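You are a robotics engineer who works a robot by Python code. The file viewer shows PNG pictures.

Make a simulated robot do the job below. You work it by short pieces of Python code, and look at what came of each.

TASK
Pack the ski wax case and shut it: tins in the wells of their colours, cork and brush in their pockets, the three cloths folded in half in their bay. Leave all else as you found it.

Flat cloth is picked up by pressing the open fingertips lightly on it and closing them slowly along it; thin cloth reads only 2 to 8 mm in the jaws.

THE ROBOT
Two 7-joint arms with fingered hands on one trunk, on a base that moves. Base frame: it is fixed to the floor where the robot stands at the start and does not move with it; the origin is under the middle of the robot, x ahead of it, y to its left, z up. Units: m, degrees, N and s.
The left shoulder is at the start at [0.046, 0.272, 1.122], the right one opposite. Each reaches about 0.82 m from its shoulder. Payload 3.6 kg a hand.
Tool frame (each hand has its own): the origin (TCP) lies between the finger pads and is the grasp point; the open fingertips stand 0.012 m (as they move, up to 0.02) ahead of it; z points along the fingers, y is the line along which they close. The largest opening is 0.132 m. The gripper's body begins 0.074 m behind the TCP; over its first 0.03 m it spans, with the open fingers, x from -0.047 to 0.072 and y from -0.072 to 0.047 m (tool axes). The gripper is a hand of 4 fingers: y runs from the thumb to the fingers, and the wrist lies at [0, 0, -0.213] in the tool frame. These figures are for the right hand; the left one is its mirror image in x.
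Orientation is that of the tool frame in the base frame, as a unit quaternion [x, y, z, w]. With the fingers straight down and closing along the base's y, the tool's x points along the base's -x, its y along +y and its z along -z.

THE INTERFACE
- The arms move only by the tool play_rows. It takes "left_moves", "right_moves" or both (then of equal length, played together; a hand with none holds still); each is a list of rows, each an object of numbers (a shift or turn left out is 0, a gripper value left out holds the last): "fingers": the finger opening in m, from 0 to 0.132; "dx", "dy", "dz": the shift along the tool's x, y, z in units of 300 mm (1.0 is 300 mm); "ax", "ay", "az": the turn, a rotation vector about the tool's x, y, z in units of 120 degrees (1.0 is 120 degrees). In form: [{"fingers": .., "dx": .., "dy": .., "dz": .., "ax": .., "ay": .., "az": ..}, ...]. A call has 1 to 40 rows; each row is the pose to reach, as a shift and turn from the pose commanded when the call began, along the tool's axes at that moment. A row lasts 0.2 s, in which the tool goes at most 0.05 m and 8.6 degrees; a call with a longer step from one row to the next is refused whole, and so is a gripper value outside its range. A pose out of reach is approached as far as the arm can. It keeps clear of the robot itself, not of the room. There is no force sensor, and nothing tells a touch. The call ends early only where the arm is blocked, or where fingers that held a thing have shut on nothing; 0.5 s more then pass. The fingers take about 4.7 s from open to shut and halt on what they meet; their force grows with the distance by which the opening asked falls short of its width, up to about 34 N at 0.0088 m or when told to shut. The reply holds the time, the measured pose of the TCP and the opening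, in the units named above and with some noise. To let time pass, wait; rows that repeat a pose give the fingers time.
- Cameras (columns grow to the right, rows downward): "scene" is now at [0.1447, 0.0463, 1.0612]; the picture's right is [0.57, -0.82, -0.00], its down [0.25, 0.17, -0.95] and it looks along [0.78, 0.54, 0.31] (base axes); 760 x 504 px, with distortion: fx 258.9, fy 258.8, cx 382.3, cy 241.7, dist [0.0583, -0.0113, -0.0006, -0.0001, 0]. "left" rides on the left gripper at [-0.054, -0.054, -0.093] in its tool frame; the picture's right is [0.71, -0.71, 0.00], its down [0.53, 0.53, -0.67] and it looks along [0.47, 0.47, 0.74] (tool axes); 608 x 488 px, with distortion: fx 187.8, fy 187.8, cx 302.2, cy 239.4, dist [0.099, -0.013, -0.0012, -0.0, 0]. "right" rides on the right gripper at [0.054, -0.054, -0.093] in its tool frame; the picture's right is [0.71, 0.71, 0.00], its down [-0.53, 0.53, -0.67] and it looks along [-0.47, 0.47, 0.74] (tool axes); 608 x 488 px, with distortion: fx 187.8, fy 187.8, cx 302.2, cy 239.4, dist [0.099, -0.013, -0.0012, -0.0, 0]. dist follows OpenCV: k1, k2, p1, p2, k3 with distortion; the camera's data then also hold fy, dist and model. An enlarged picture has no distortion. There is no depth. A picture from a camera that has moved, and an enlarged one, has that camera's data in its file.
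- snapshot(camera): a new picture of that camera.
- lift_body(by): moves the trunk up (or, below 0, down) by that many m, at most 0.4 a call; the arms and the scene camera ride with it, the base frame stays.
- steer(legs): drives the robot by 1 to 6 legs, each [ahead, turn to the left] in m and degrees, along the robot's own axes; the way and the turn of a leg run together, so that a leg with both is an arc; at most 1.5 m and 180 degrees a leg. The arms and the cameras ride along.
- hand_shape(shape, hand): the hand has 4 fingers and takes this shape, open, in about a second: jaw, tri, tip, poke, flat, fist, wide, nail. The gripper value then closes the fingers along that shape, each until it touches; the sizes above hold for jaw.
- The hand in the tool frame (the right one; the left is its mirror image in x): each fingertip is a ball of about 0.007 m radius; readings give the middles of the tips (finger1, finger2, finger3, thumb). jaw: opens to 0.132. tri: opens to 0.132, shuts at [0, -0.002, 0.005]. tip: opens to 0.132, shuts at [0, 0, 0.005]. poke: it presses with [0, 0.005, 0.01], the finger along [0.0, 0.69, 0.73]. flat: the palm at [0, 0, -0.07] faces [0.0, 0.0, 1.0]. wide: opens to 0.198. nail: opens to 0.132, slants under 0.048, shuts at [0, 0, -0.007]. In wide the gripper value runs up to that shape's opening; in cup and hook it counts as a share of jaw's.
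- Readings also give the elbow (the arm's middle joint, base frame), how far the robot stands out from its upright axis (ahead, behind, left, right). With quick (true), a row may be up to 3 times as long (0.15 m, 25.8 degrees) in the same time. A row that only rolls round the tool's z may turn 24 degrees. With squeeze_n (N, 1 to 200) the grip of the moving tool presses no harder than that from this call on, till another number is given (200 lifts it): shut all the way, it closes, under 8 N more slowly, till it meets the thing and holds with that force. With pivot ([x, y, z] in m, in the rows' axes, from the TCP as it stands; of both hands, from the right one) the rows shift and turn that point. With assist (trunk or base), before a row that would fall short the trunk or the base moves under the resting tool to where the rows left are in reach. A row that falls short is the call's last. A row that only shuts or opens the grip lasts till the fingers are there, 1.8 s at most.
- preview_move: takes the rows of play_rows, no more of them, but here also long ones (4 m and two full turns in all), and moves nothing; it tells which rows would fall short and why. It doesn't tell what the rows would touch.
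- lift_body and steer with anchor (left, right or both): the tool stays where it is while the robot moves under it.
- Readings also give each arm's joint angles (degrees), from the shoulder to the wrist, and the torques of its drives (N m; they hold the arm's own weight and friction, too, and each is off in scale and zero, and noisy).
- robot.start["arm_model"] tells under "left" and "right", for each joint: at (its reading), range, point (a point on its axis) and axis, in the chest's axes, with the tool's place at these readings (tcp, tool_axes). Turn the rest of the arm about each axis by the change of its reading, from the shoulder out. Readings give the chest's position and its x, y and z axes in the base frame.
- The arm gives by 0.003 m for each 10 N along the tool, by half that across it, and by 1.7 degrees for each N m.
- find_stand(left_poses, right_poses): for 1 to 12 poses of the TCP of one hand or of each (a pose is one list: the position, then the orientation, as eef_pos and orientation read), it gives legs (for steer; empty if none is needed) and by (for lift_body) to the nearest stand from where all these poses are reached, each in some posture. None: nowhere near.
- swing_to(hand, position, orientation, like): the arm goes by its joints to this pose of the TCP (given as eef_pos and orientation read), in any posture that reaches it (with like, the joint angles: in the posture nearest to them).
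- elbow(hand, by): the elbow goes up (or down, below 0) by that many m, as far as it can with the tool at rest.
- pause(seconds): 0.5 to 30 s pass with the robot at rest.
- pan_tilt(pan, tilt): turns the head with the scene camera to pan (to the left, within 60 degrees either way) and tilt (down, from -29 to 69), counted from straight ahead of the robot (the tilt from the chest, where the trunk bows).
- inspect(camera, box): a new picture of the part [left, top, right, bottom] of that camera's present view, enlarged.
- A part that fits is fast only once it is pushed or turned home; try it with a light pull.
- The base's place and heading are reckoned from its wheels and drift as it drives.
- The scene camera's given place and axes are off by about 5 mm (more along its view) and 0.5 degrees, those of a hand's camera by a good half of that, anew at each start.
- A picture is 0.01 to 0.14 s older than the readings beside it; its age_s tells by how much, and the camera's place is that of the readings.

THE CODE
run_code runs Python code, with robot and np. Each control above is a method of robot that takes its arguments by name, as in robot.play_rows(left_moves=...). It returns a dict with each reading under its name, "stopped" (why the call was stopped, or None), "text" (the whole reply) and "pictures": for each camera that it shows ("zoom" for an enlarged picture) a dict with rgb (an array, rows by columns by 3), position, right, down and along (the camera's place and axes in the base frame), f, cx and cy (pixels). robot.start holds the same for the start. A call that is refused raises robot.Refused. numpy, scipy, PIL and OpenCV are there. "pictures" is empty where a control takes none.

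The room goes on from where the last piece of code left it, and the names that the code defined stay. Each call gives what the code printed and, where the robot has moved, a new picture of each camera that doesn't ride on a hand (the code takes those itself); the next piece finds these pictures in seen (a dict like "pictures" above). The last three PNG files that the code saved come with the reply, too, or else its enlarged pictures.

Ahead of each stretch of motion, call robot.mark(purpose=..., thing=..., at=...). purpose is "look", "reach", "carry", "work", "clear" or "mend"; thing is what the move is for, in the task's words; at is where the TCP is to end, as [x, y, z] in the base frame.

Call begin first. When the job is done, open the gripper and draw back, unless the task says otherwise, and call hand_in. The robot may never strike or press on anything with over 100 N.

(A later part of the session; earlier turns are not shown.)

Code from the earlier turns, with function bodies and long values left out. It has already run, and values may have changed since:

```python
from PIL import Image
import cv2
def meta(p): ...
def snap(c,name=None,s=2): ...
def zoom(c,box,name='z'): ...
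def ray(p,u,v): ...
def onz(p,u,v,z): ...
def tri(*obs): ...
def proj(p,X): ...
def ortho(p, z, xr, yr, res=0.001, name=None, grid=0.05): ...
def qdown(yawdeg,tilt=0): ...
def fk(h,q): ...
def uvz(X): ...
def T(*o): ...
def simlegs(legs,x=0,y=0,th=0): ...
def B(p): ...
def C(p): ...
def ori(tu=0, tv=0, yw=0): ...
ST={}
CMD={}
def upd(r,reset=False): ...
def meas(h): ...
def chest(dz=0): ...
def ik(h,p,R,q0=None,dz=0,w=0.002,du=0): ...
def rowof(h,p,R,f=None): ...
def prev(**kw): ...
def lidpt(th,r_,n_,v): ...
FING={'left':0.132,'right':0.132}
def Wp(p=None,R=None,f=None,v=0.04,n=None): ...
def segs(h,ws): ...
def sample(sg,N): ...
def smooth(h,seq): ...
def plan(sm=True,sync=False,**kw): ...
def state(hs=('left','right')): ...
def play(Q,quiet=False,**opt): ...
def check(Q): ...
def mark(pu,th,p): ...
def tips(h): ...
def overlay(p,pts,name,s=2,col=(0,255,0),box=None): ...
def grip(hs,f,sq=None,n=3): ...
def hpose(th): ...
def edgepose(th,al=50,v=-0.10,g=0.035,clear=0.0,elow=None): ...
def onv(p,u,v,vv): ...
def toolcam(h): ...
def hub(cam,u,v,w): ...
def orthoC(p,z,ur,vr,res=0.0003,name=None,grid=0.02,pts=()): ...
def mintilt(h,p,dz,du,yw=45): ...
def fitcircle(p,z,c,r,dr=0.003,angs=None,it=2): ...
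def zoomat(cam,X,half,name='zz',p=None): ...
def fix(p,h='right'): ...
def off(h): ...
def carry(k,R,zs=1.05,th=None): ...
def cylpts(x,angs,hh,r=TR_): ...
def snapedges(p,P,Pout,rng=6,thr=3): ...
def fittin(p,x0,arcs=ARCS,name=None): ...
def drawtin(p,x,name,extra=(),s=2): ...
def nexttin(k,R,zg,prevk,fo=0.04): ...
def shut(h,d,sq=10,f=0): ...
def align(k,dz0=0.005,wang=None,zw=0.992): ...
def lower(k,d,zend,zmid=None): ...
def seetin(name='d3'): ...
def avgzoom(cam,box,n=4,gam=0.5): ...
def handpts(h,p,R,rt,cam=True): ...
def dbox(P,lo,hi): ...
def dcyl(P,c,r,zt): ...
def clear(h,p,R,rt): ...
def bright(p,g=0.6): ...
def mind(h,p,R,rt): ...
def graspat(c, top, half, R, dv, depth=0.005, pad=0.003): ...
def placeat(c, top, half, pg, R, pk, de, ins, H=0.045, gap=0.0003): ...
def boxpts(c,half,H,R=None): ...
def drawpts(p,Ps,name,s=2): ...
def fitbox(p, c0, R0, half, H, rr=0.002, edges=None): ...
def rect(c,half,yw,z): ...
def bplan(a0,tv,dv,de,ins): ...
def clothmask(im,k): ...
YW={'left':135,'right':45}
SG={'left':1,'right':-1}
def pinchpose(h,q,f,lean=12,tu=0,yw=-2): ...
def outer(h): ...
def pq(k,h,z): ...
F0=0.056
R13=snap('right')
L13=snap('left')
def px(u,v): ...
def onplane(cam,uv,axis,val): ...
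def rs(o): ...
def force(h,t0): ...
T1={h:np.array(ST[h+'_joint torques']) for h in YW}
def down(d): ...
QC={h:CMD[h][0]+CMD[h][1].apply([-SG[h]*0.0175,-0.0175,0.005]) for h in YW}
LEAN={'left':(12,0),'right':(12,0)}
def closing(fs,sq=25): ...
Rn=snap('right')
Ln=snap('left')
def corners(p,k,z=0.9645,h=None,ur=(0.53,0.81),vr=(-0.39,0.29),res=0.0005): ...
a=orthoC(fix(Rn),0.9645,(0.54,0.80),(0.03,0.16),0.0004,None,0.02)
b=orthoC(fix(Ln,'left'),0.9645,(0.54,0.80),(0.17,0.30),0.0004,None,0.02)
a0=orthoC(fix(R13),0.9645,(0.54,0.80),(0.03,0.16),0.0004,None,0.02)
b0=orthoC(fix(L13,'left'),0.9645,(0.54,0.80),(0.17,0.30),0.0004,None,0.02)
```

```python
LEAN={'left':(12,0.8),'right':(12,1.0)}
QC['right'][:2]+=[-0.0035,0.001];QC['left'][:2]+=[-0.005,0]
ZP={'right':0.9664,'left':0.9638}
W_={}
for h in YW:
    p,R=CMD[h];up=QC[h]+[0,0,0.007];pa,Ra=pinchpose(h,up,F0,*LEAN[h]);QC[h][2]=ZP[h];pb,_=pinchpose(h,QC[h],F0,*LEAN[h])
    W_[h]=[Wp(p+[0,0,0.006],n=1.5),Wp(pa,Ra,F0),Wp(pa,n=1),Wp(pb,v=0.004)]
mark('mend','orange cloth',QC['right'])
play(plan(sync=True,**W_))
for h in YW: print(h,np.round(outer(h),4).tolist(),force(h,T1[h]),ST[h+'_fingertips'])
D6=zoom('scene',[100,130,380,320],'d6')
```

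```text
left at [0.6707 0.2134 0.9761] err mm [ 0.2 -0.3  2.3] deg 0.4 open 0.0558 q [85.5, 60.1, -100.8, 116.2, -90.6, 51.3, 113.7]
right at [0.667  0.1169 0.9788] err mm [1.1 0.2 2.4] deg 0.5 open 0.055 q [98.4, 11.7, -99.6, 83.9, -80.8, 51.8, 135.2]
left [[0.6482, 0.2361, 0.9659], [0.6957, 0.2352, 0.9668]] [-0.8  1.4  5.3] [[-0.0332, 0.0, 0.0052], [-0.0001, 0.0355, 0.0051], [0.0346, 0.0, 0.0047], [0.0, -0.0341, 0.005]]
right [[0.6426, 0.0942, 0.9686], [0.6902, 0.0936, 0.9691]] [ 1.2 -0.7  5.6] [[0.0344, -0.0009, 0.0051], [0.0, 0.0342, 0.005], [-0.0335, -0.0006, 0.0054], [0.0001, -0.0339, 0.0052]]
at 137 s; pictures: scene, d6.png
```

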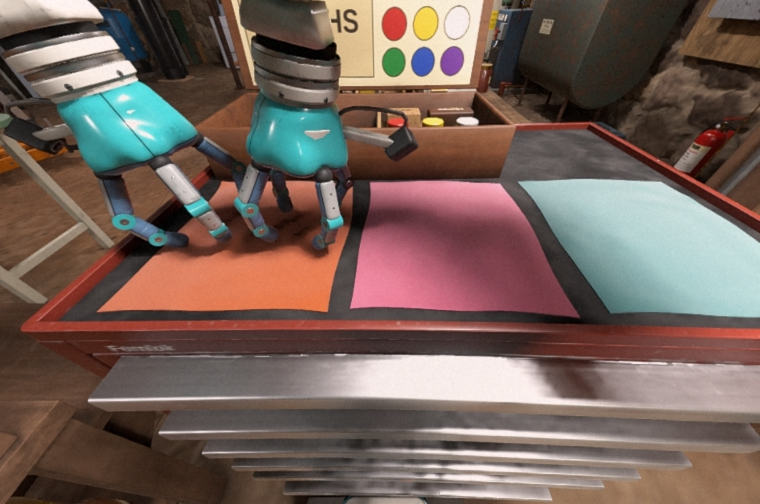

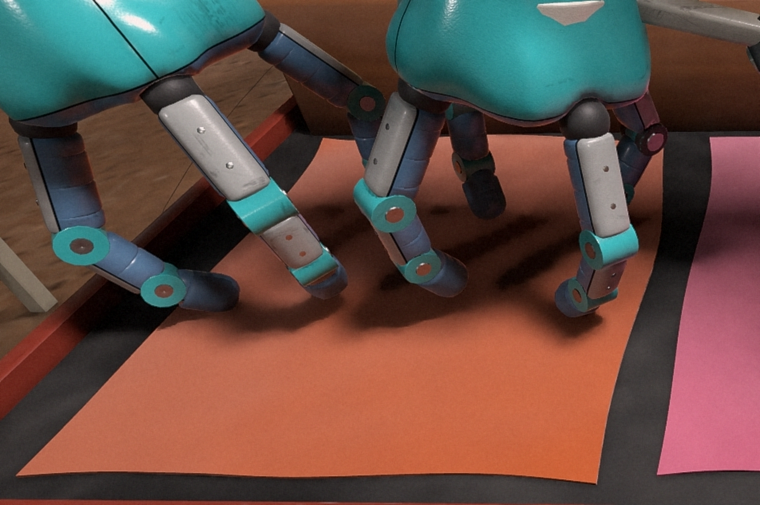

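```python
def handviews(vl,vr_,name='o1'):
    Rn=robot.snapshot(camera='right')['pictures']['right'];Ln=robot.snapshot(camera='left')['pictures']['left']
    a=orthoC(bright(fix(Rn),0.8),0.9645,(0.54,0.80),vr_,0.0003,None,0.02,[t[:2] for t in outer('right')]);b=orthoC(bright(fix(Ln,'left'),0.8),0.9645,(0.54,0.80),vl,0.0003,None,0.02,[t[:2] for t in outer('left')])
    Image.fromarray(np.hstack([b,a])).save(name+'.png');return Ln,Rn
Ln,Rn=handviews((0.17,0.30),(0.03,0.16))
```

```text
at 137 s; pictures: o1.png
```

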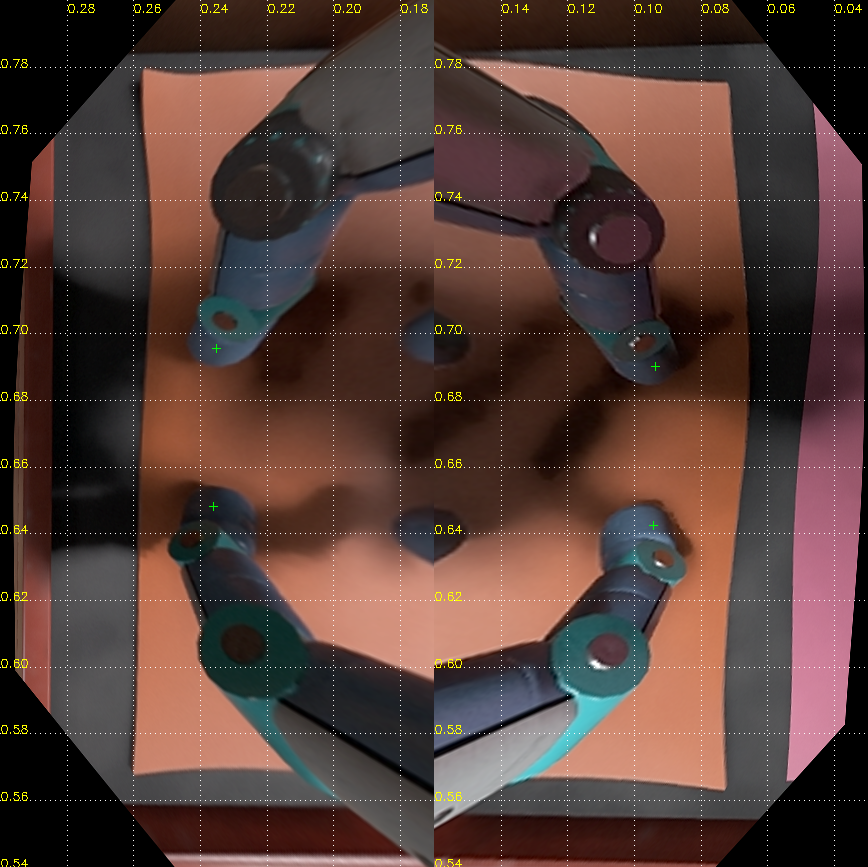

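```python
def closing(fs,sq=25,dz=0.0012):
    Q={h:[(*pinchpose(h,QC[h]-[0,0,dz*min(1,(F0-f)/0.02)],max(f,0.008),*LEAN[h]),f) for f in fs] for h in YW}
    r=play(Q,squeeze_n=sq)
    for h in YW: print(h,np.round(outer(h),4).tolist(),force(h,T1[h]),ST[h+'_fingertips'])
mark('work','orange cloth',QC['right'])
closing([0.052,0.048,0.044,0.04,0.036,0.032,0.028])
D6=zoom('scene',[100,130,380,320],'d6');D1=zoom('left',[200,100,410,290],'d1');D2=zoom('right',[200,100,410,290],'d2')
```

```text
left at [0.671  0.2226 0.9711] err mm [ 0.1 -0.8  0.5] deg 0.2 open 0.025 q [84.5, 61.4, -101.0, 116.2, -91.0, 50.5, 112.3]
right at [0.666  0.1084 0.9743] err mm [0.4 1.4 1.1] deg 0.3 open 0.027 q [97.9, 13.1, -100.3, 85.8, -81.7, 50.7, 135.7]
left [[0.6614, 0.233, 0.9652], [0.682, 0.2322, 0.966]] [ 1.5 -3.2 -0.4] [[-0.0149, -0.0007, 0.0035], [-0.0002, 0.0168, 0.0049], [0.0152, 0.0003, 0.0045], [-0.0002, -0.0151, 0.0031]]
right [[0.6539, 0.0988, 0.9679], [0.6767, 0.0979, 0.9696]] [-0.6  2.   4.6] [[0.0162, 0.0005, 0.0041], [-0.0002, 0.0201, 0.0044], [-0.0195, -0.0004, 0.0052], [-0.0001, -0.0155, 0.0026]]
at 139 s; pictures: scene, d6.png, d1.png, d2.png
```

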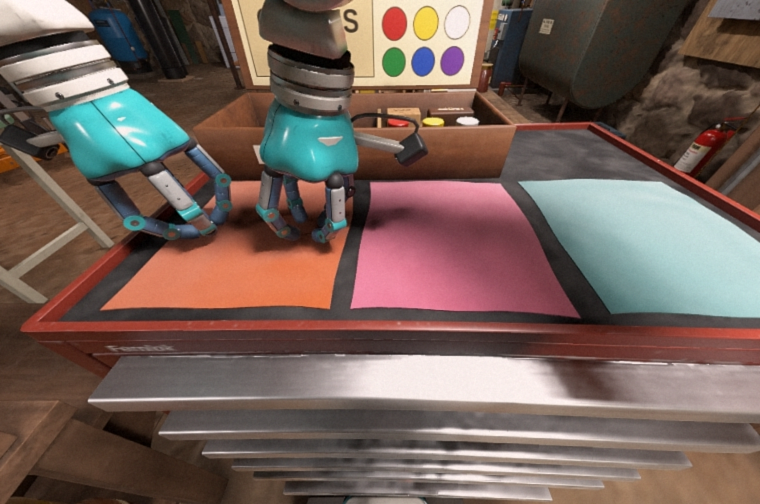

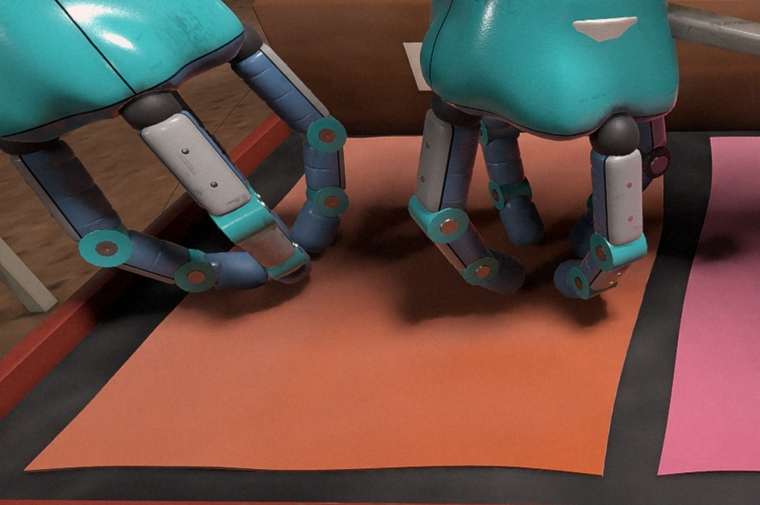

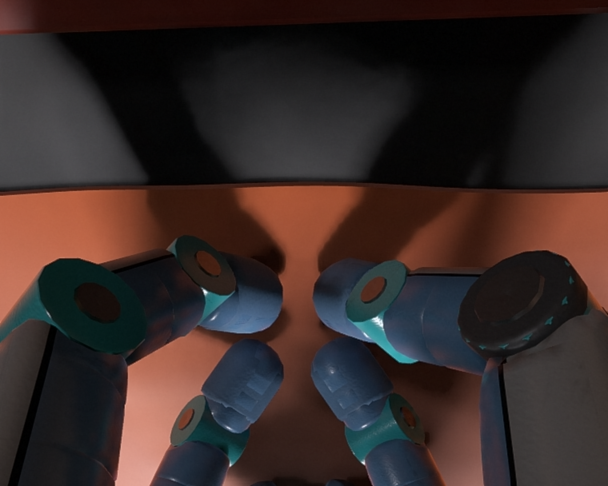

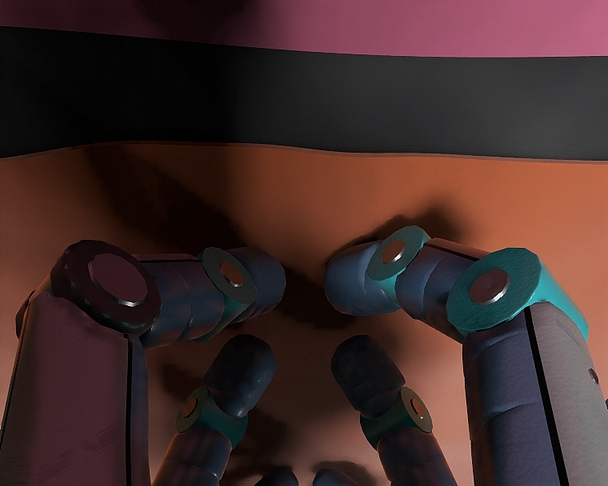

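```python
QC['left'][2]-=0.002;QC['right'][2]-=0.001
closing([0.028,0.024,0.02,0.016,0.012,0.008,0.004,0,0],dz=0.0016)
D6=zoom('scene',[100,130,380,320],'d6');D1=zoom('left',[200,100,410,290],'d1');D2=zoom('right',[200,100,410,290],'d2')
```

```text
left at [0.6723 0.2304 0.9686] err mm [1.1 0.1 1.9] deg 0.2 open 0.008 q [85.3, 62.4, -102.4, 116.2, -90.5, 49.6, 111.0]
right at [0.6666 0.1007 0.971 ] err mm [1.3 0.6 0.7] deg 0.3 open 0.0102 q [97.8, 14.3, -100.7, 87.2, -82.1, 50.3, 135.9]
left [[0.6687, 0.2329, 0.966], [0.6766, 0.233, 0.967]] [1.1 0.7 6.2] [[-0.0047, 0.0006, 0.002], [-0.0005, 0.0058, 0.0033], [0.0056, 0.0, 0.0023], [0.0008, -0.0051, 0.0011]]
right [[0.6633, 0.0983, 0.968], [0.6703, 0.0977, 0.9691]] [0.3 0.5 3.5] [[0.0045, 0.0001, 0.0024], [-0.0006, 0.006, 0.0027], [-0.0053, 0.0, 0.0025], [-0.0004, -0.005, 0.0013]]
at 142 s; pictures: scene, d6.png, d1.png, d2.png
```

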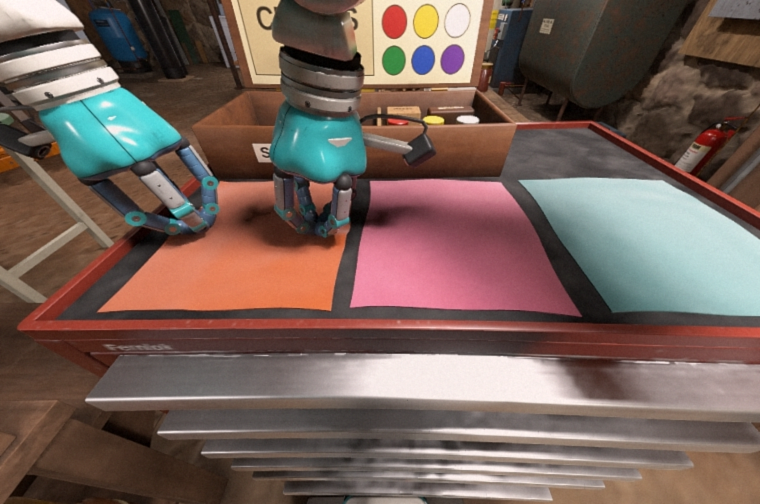

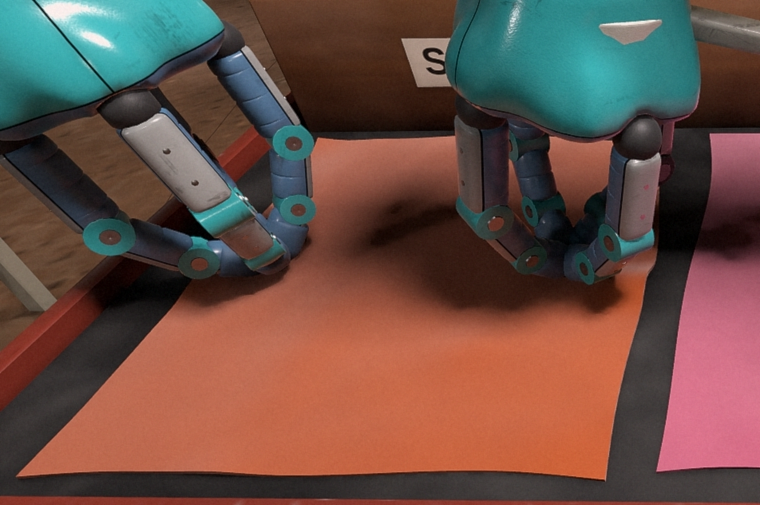

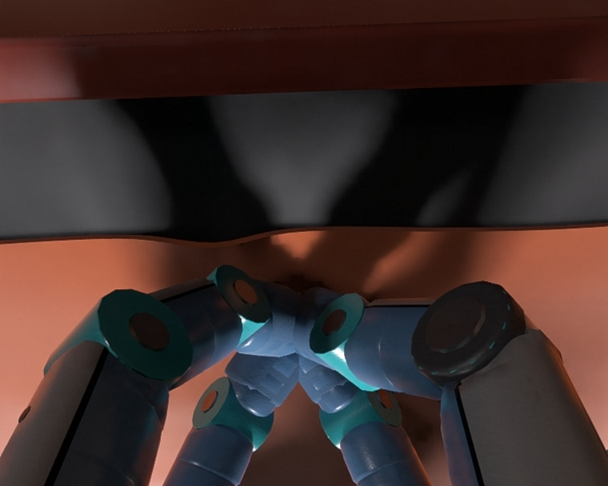

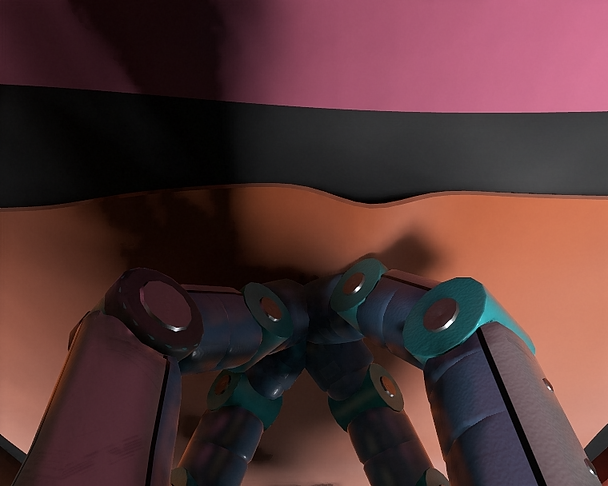

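```python
mark('mend','orange cloth',CMD['right'][0]+[0,0,0.02])
play(plan(**{h:[Wp(CMD[h][0]+[0,0,0.022],v=0.008)] for h in YW}))
for h in YW: print(h,np.round(outer(h),4).tolist(),ST[h+'_fingertips'])
D6=zoom('scene',[100,130,380,320],'d6');Ln,Rn=handviews((0.17,0.30),(0.03,0.16))
```

```text
STOPPED: stopped in row 5 (left hand): the held thing left the tool; the commanded pose is now the measured one []
left at [0.6722 0.2302 0.9879] err mm [ 1.  -0.1 -0.8] deg 0.2 open 0.0 q [87.0, 63.8, -101.2, 117.4, -88.0, 51.5, 110.4]
right at [0.6666 0.0998 0.9915] err mm [ 1.3 -0.3 -0.8] deg 0.3 open 0.0 q [100.4, 15.6, -100.2, 88.6, -79.5, 51.0, 135.6]
left [[0.6669, 0.2338, 0.9807], [0.6778, 0.2342, 0.9812]] [[-0.0073, 0.0005, 0.0062], [-0.0002, 0.007, 0.0077], [0.0071, -0.0005, 0.0061], [-0.0001, -0.0077, 0.0058]]
right [[0.6619, 0.0956, 0.9839], [0.6721, 0.0954, 0.9847]] [[0.0074, -0.0008, 0.0065], [-0.0003, 0.0084, 0.0061], [-0.0079, 0.0001, 0.0054], [0.0, -0.0078, 0.0058]]
at 143 s; pictures: scene, d6.png, o1.png
```

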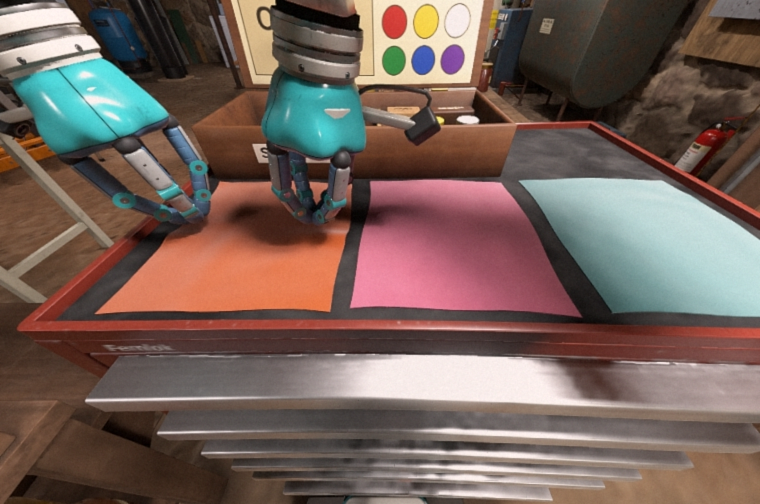

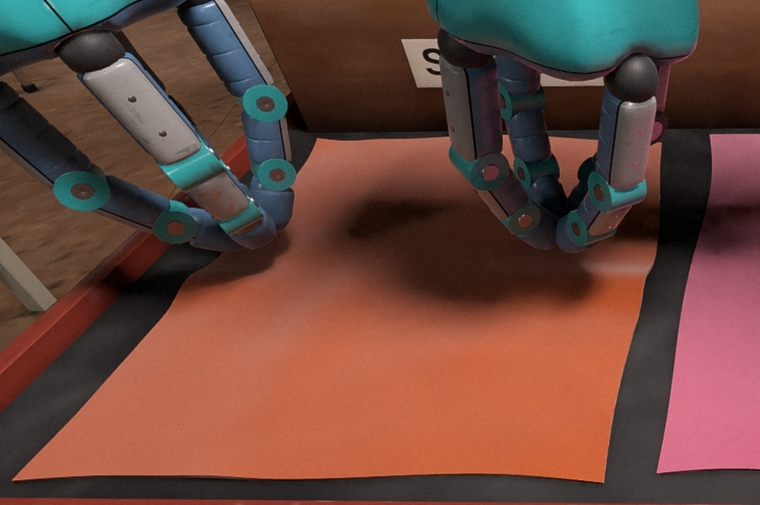

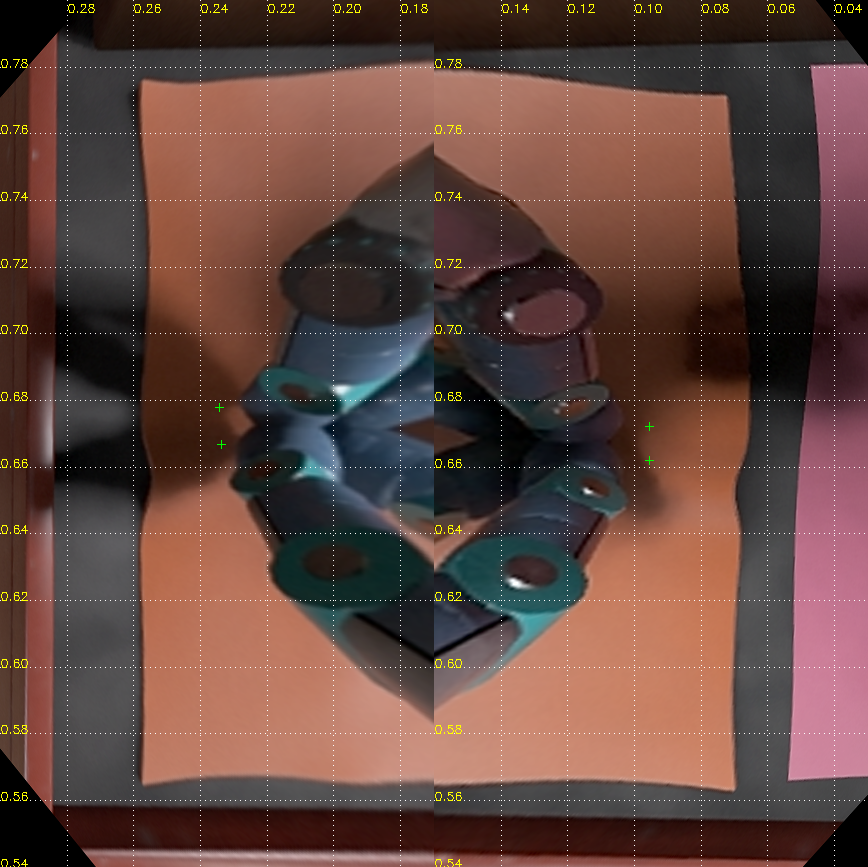

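```python
F1=0.10;LEAN['right']=(4,0.5);QC['right']=np.array([0.6675,0.094,0.9688])
pa,Ra=pinchpose('right',QC['right']+[0,0,0.012],F1,*LEAN['right']);pb,_=pinchpose('right',QC['right'],F1,*LEAN['right'])
Q=plan(sync=True,right=[Wp(pa,Ra,F1),Wp(n=1),Wp(pb,v=0.004)],left=[Wp(CMD['left'][0]+[0,0.025,0.02],f=0.02),Wp(),Wp()])
if check(Q):
    mark('mend','orange cloth',pb);play(Q,squeeze_n=5)
h='right';print(np.round(tips(h),4).tolist(),force(h,T1[h]),ST[h+'_fingertips'])
D6=zoom('scene',[100,130,380,320],'d6')
```

```text
preview(24): every row is in reach
right at [0.6691 0.1339 0.9768] err mm [0.3 0.1 0.2] deg 0.4 open 0.0995 q [100.6, 3.6, -99.8, 72.7, -74.6, 60.2, 130.8]
left at [0.6717 0.2553 1.0081] err mm [-0.5  0.1  0.2] deg 0.0 open 0.02 q [88.0, 69.3, -100.2, 118.7, -84.4, 53.5, 105.3]
[[0.6289, 0.096, 0.9682], [0.6298, 0.1757, 0.9746], [0.7106, 0.1726, 0.9746], [0.7083, 0.0926, 0.9689]] [-1.5  0.1  3.3] [[0.0557, -0.0005, 0.0057], [0.0003, 0.0572, 0.0051], [-0.0565, -0.0004, 0.0051], [0.0, -0.0573, 0.005]]
at 148 s; pictures: scene, d6.png
```

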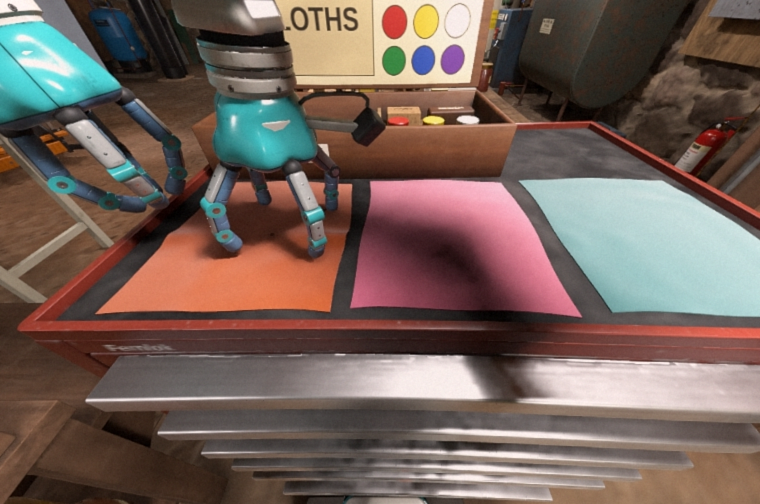

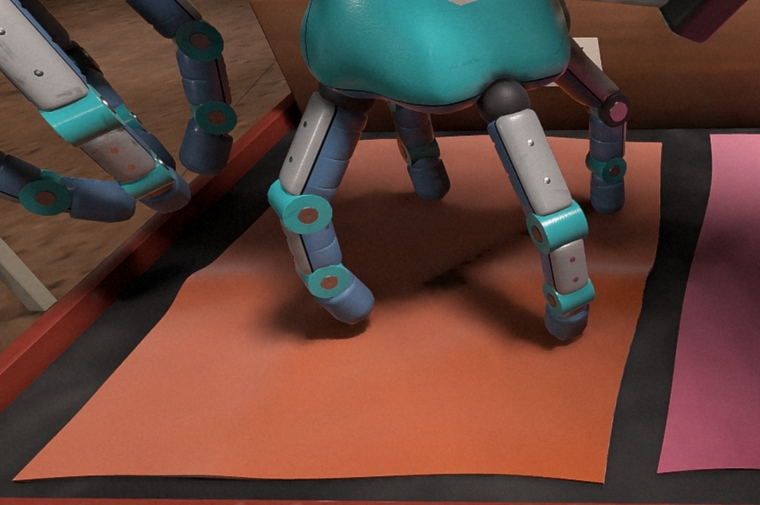

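```python
def close1(h,fs,sq=5,dz=0):
    n=len(fs);Q={h:[(*pinchpose(h,QC[h]-[0,0,dz*(i+1)/n],max(f,0.004),*LEAN[h]),f) for i,f in enumerate(fs)]};QC[h][2]-=dz
    play(Q,squeeze_n=sq);print(np.round(tips(h),4).tolist(),force(h,T1[h]),ST[h+'_fingertips'])
mark('work','orange cloth',QC['right'])
close1('right',[0.097,0.094,0.091,0.088,0.085,0.082,0.079],dz=0.0005)
D6=zoom('scene',[100,130,380,320],'d6');Rn=snap('right')
```

```text
right at [0.6682 0.1266 0.9761] err mm [-0.4  0.2  0.5] deg 0.4 open 0.0619 q [100.6, 4.9, -100.2, 74.7, -75.1, 59.5, 131.5]
[[0.6409, 0.1012, 0.97], [0.6429, 0.1542, 0.9742], [0.6951, 0.1523, 0.974], [0.6942, 0.1006, 0.9692]] [-1.1  1.1  0.3] [[0.0376, -0.0001, 0.0042], [-0.0003, 0.0373, 0.0038], [-0.037, 0.0002, 0.004], [-0.0009, -0.037, 0.0051]]
at 151 s; pictures: scene, d6.png, right.png
```

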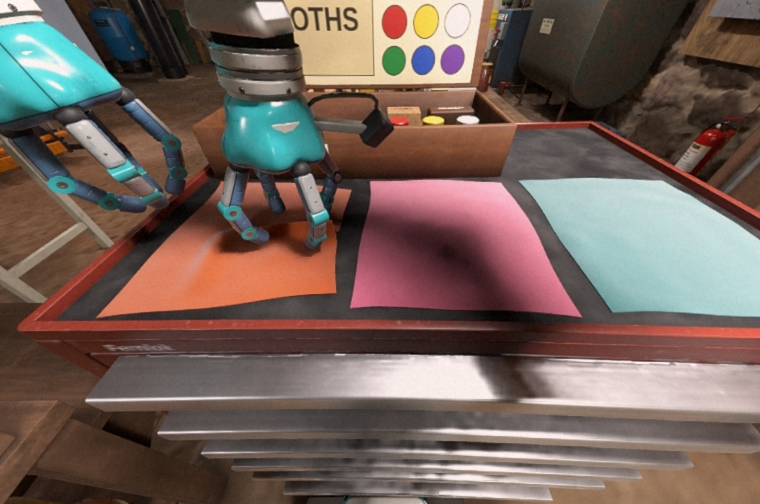

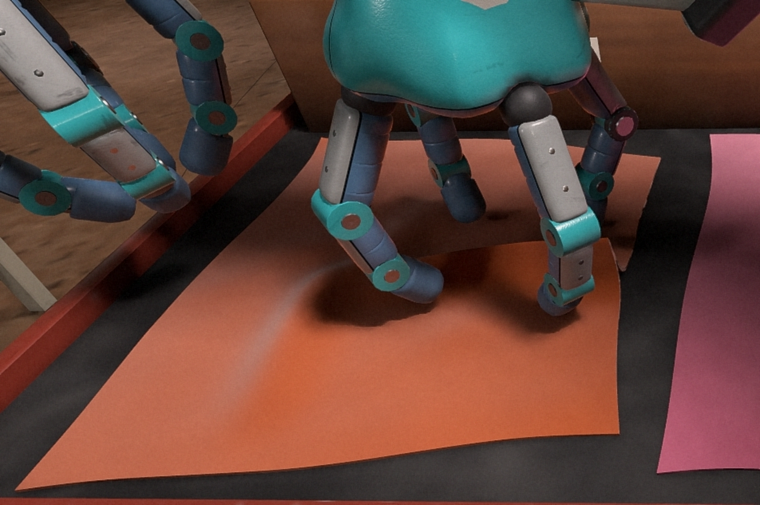

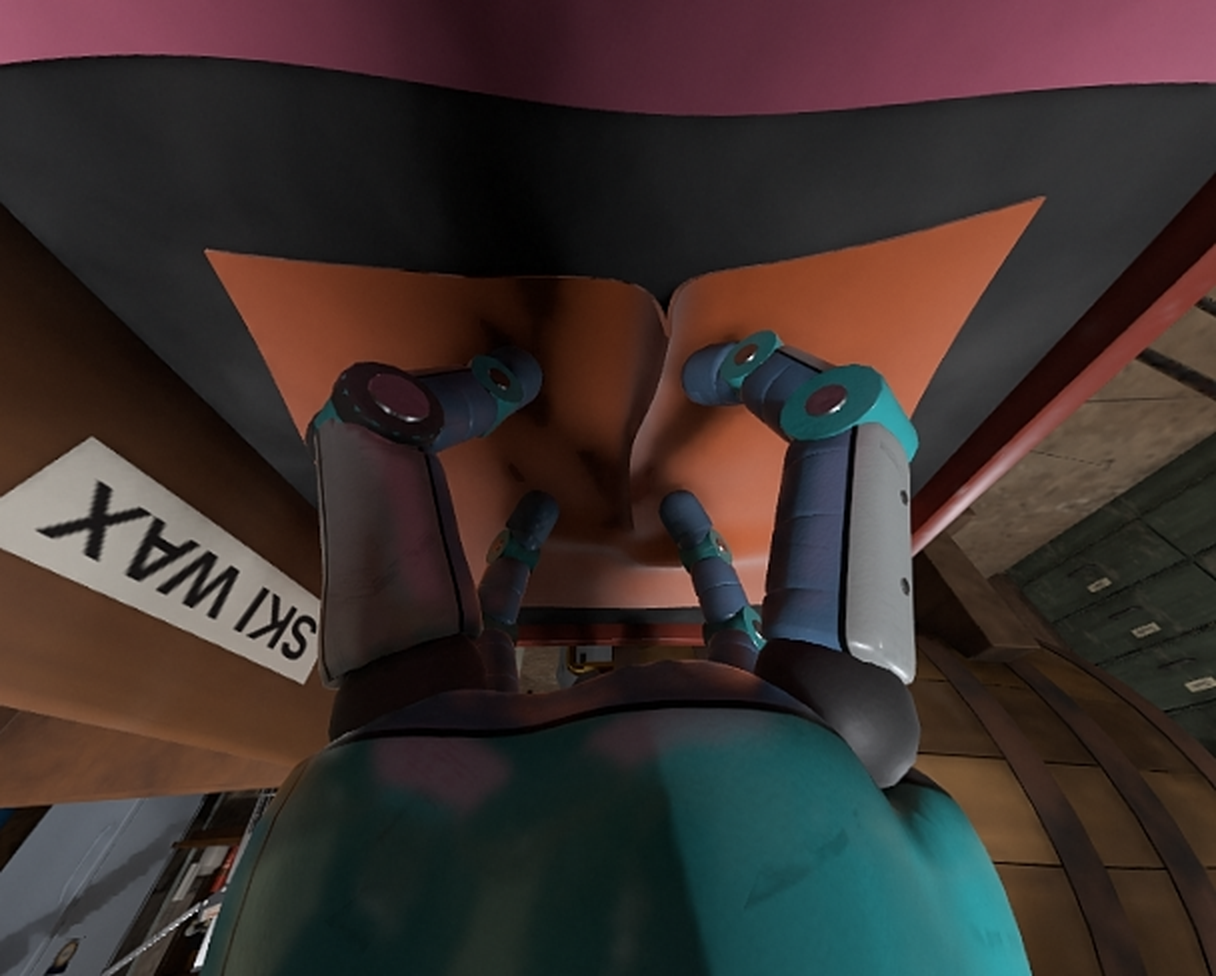

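```python
QC['right'][1]=0.1005
close1('right',list(np.arange(0.059,0.02,-0.003)),dz=0.001)
D6=zoom('scene',[100,130,380,320],'d6');Rn=snap('right')
```

```text
STOPPED: stopped in row 3 (right hand): the held thing left the tool; the commanded pose is now the measured one []
right at [0.6676 0.1246 0.9756] err mm [-0.3 11.4  2.4] deg 0.4 open 0.0525 q [100.6, 5.3, -100.4, 75.3, -75.2, 59.3, 131.8]
[[0.6444, 0.1033, 0.9692], [0.6447, 0.1493, 0.9727], [0.6906, 0.1466, 0.972], [0.6903, 0.1008, 0.9683]] [-0.6  2.5  1.3] [[0.0318, 0.0001, 0.0047], [0.0, 0.0335, 0.0046], [-0.0316, 0.0001, 0.0053], [0.0, -0.0332, 0.0056]]
at 152 s; pictures: scene, d6.png, right.png
```

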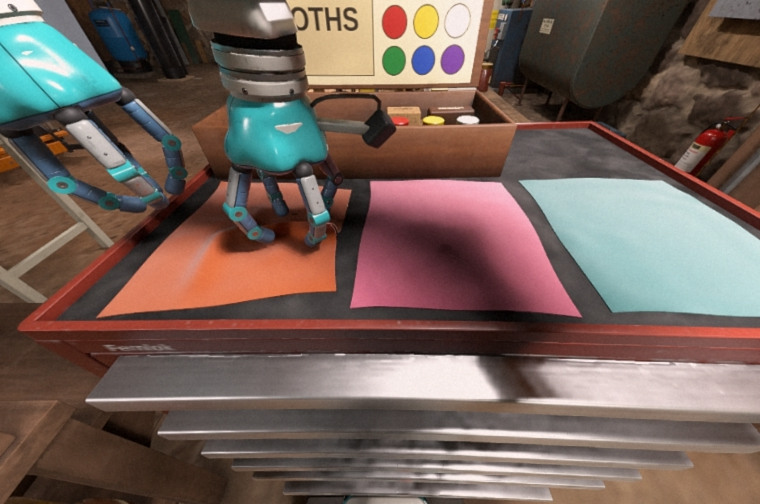

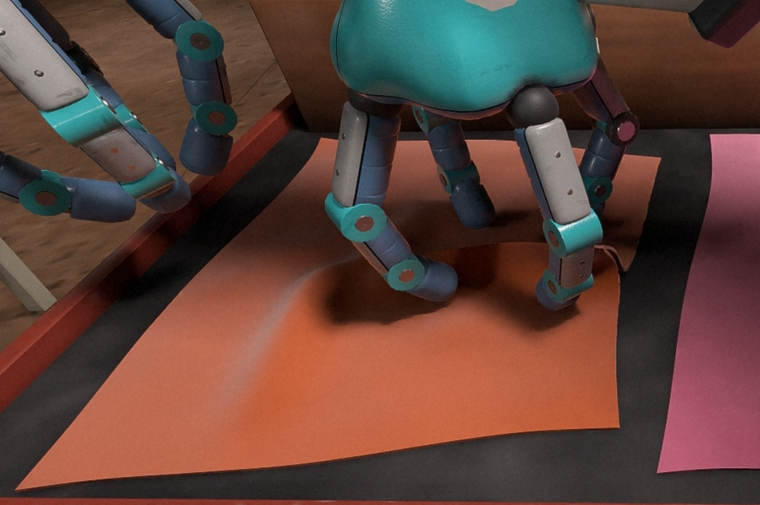

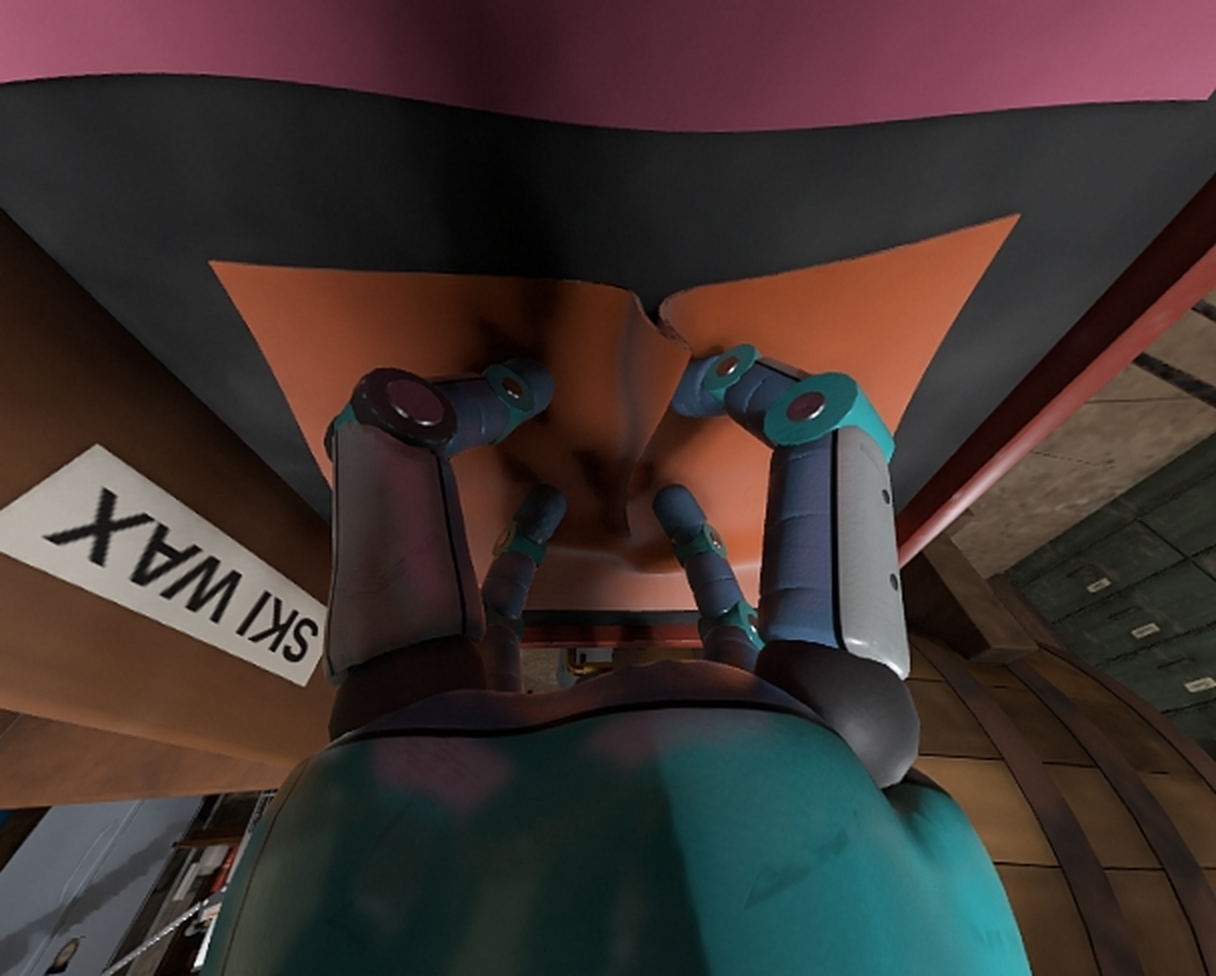

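```python
FING['right']=0.0525;QC['right']=np.array([0.6672,0.1015,0.9684])
close1('right',list(np.arange(0.050,0.0,-0.003))+[0,0],dz=0.001)
D6=zoom('scene',[100,130,380,320],'d6');Rn=snap('right')
```

```text
right at [0.6681 0.1074 0.9738] err mm [ 0.7 -0.1  1. ] deg 0.1 open 0.0181 q [100.6, 8.1, -101.4, 79.4, -76.3, 58.1, 133.1]
[[0.6605, 0.1016, 0.9712], [0.6615, 0.1145, 0.9714], [0.6751, 0.1142, 0.9714], [0.6767, 0.098, 0.9701]] [-1.   1.2  2. ] [[0.0096, 0.0008, 0.0021], [0.0001, 0.0096, 0.0028], [-0.0097, 0.0001, 0.0029], [0.0002, -0.0129, 0.0031]]
at 156 s; pictures: scene, d6.png, right.png
```

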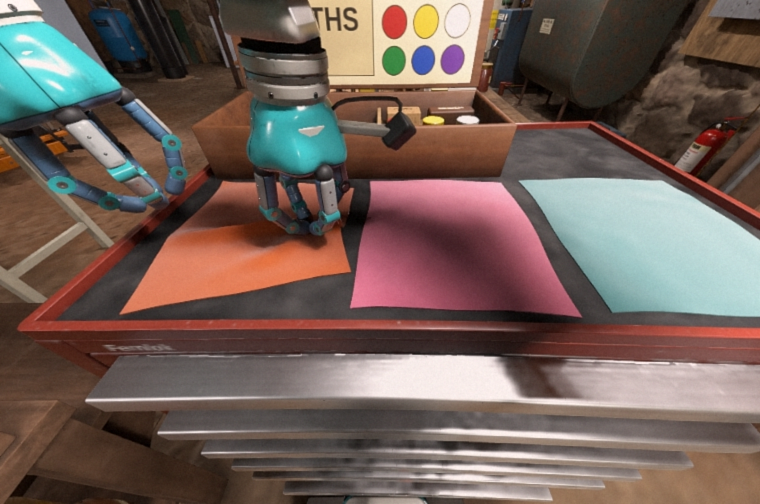

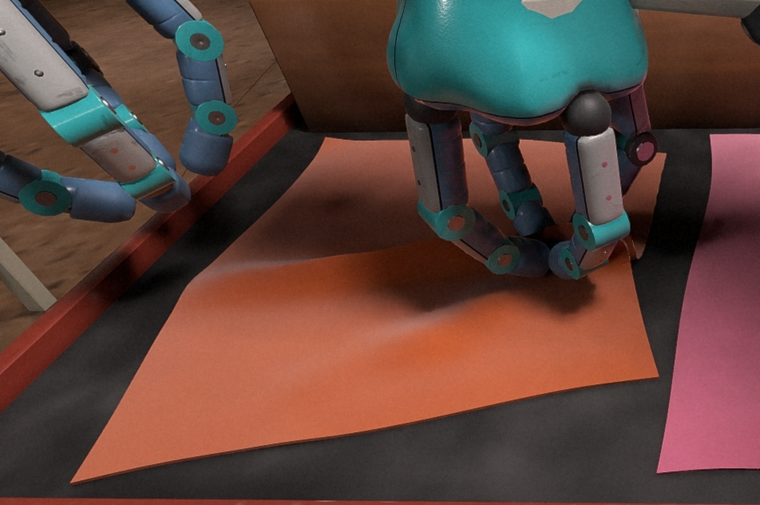

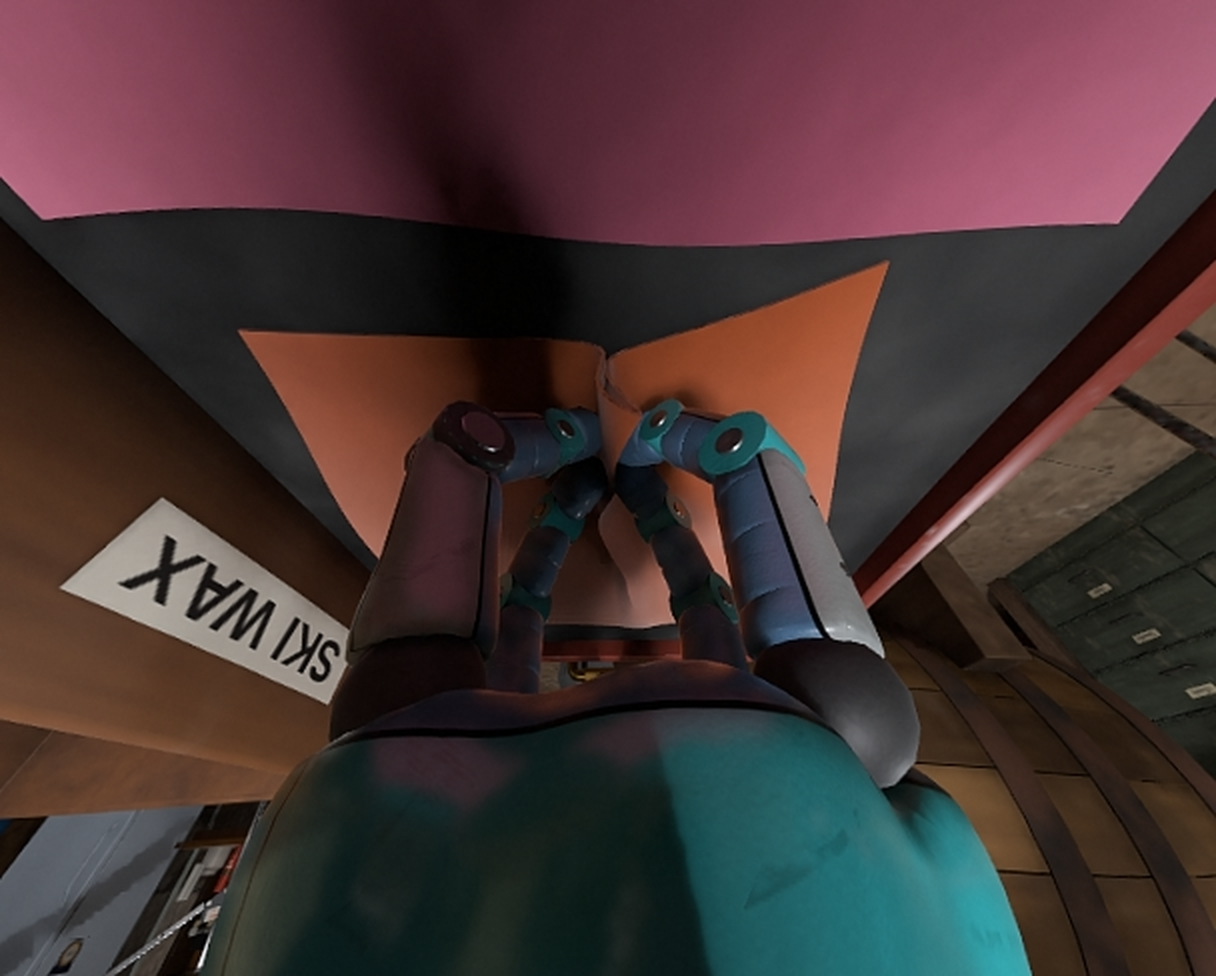

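```python
def sceneview(vr_,name='o2',z=0.964,pts=(),ur=(0.54,0.80)):
    p=robot.snapshot(camera='scene')['pictures']['scene']
    uv=proj(p,B([[u,v,z] for u in ur for v in vr_]));lo=np.maximum(uv.min(0)-5,0);hi=np.minimum(uv.max(0)+5,[760,504])
    Z=zoom('scene',[int(lo[0]),int(lo[1]),int(hi[0]),int(hi[1])],'zz');orthoC(Z,z,ur,vr_,0.0003,name,0.02,pts);return Z
Z=sceneview((0.04,0.29))
Ln,Rn=handviews((0.15,0.30),(0.03,0.18))
```

```text
at 156 s; pictures: zz.png, o2.png, o1.png
```

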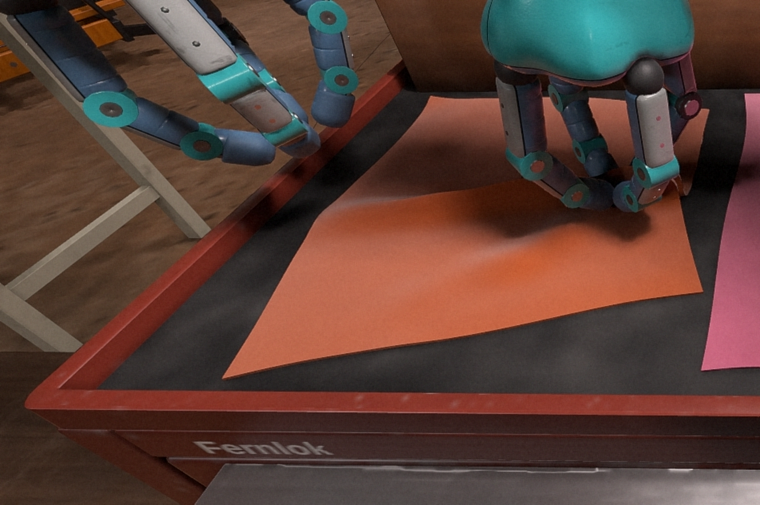

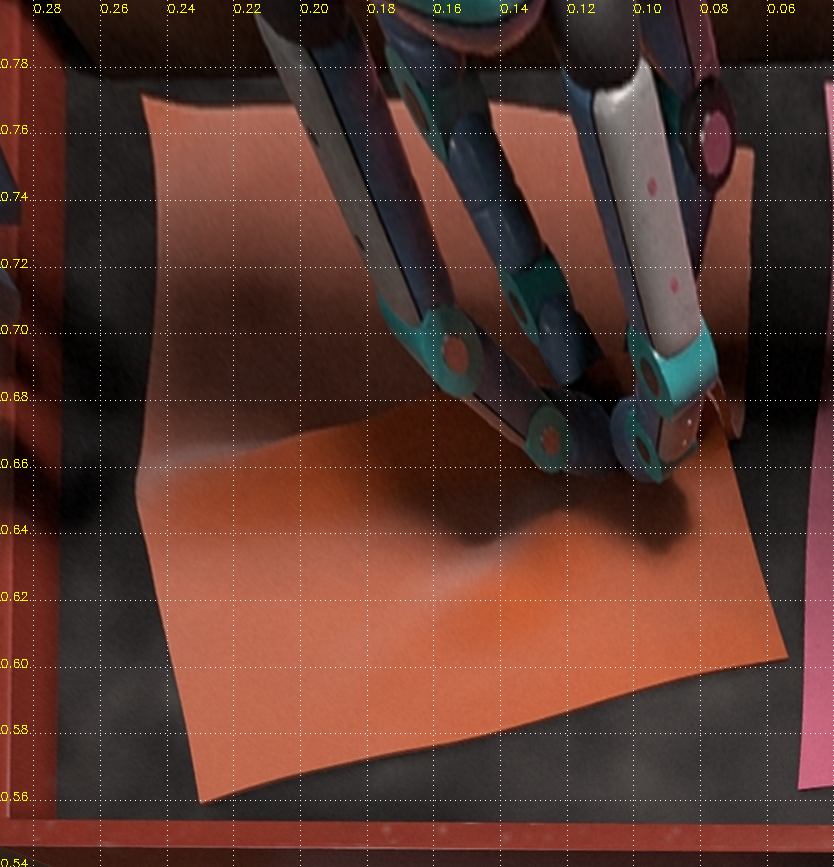

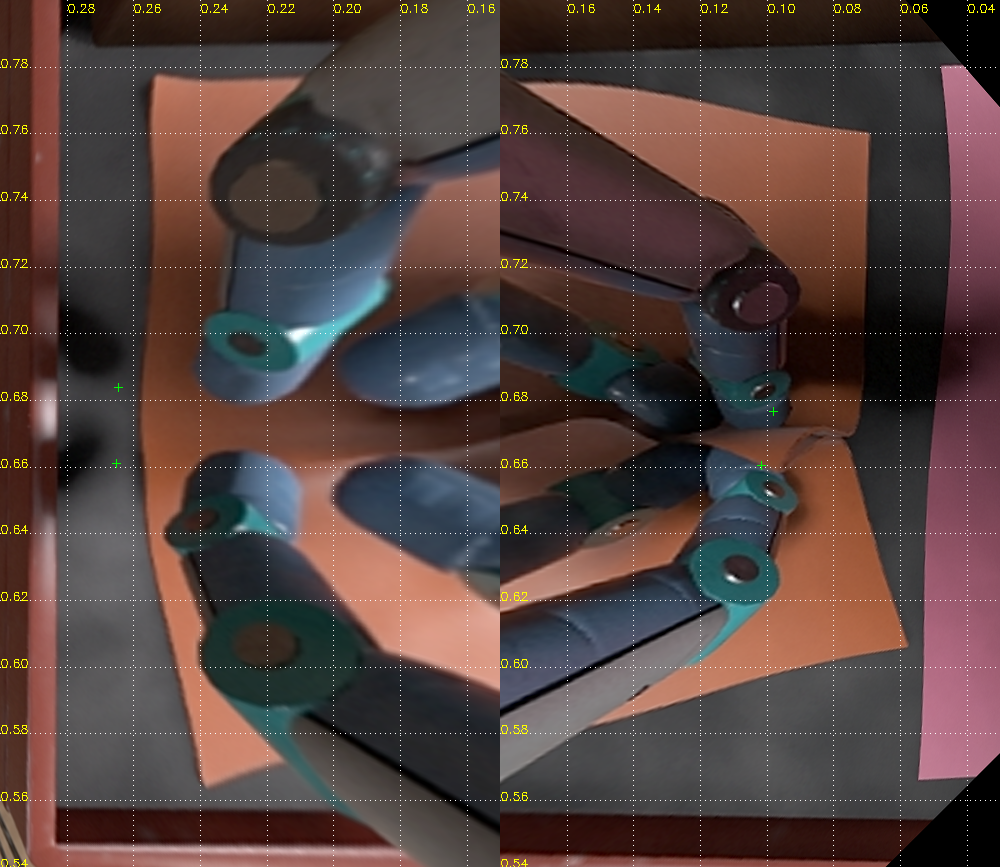

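```python
def glide(h,fs,anchor,sq=5,z=None):
    # anchor: 'far' or 'near' tip stays at its u; QC[h] follows
    s=1 if anchor=='far' else -1;r0=fs[0]/2+0.007;ua=QC[h][0]+s*r0*0.7071;seq=[]
    for f in fs[1:]:
        q=QC[h].copy();q[0]=ua-s*(f/2+0.007)*0.7071
        if z is not None:q[2]=z
        seq.append((*pinchpose(h,q,f,*LEAN[h]),f))
    QC[h]=q;r=play({h:seq},squeeze_n=sq);print(np.round(tips(h),4).tolist(),force(h,T1[h]),ST[h+'_fingertips']);return r
QC['right']=np.array([0.6675,0.1005,0.9686]);mark('mend','orange cloth',[0.653,0.123,0.975])
glide('right',list(np.arange(0.012,0.053,0.004)),'far')
Z=sceneview((0.04,0.29));Rn=snap('right')
```

```text
right at [0.6547 0.1236 0.9756] err mm [0.6 0.2 0.4] deg 0.1 open 0.0542 q [101.6, 5.5, -100.8, 78.6, -76.1, 58.5, 135.1]
[[0.6294, 0.1006, 0.9686], [0.6332, 0.1473, 0.972], [0.6784, 0.1451, 0.9732], [0.6775, 0.0992, 0.9693]] [-1.3 -0.1  2.3] [[0.0345, 0.0002, 0.0052], [-0.0003, 0.0318, 0.005], [-0.0318, -0.0006, 0.0041], [0.0003, -0.0337, 0.0048]]
at 159 s; pictures: scene, zz.png, o2.png, right.png
```

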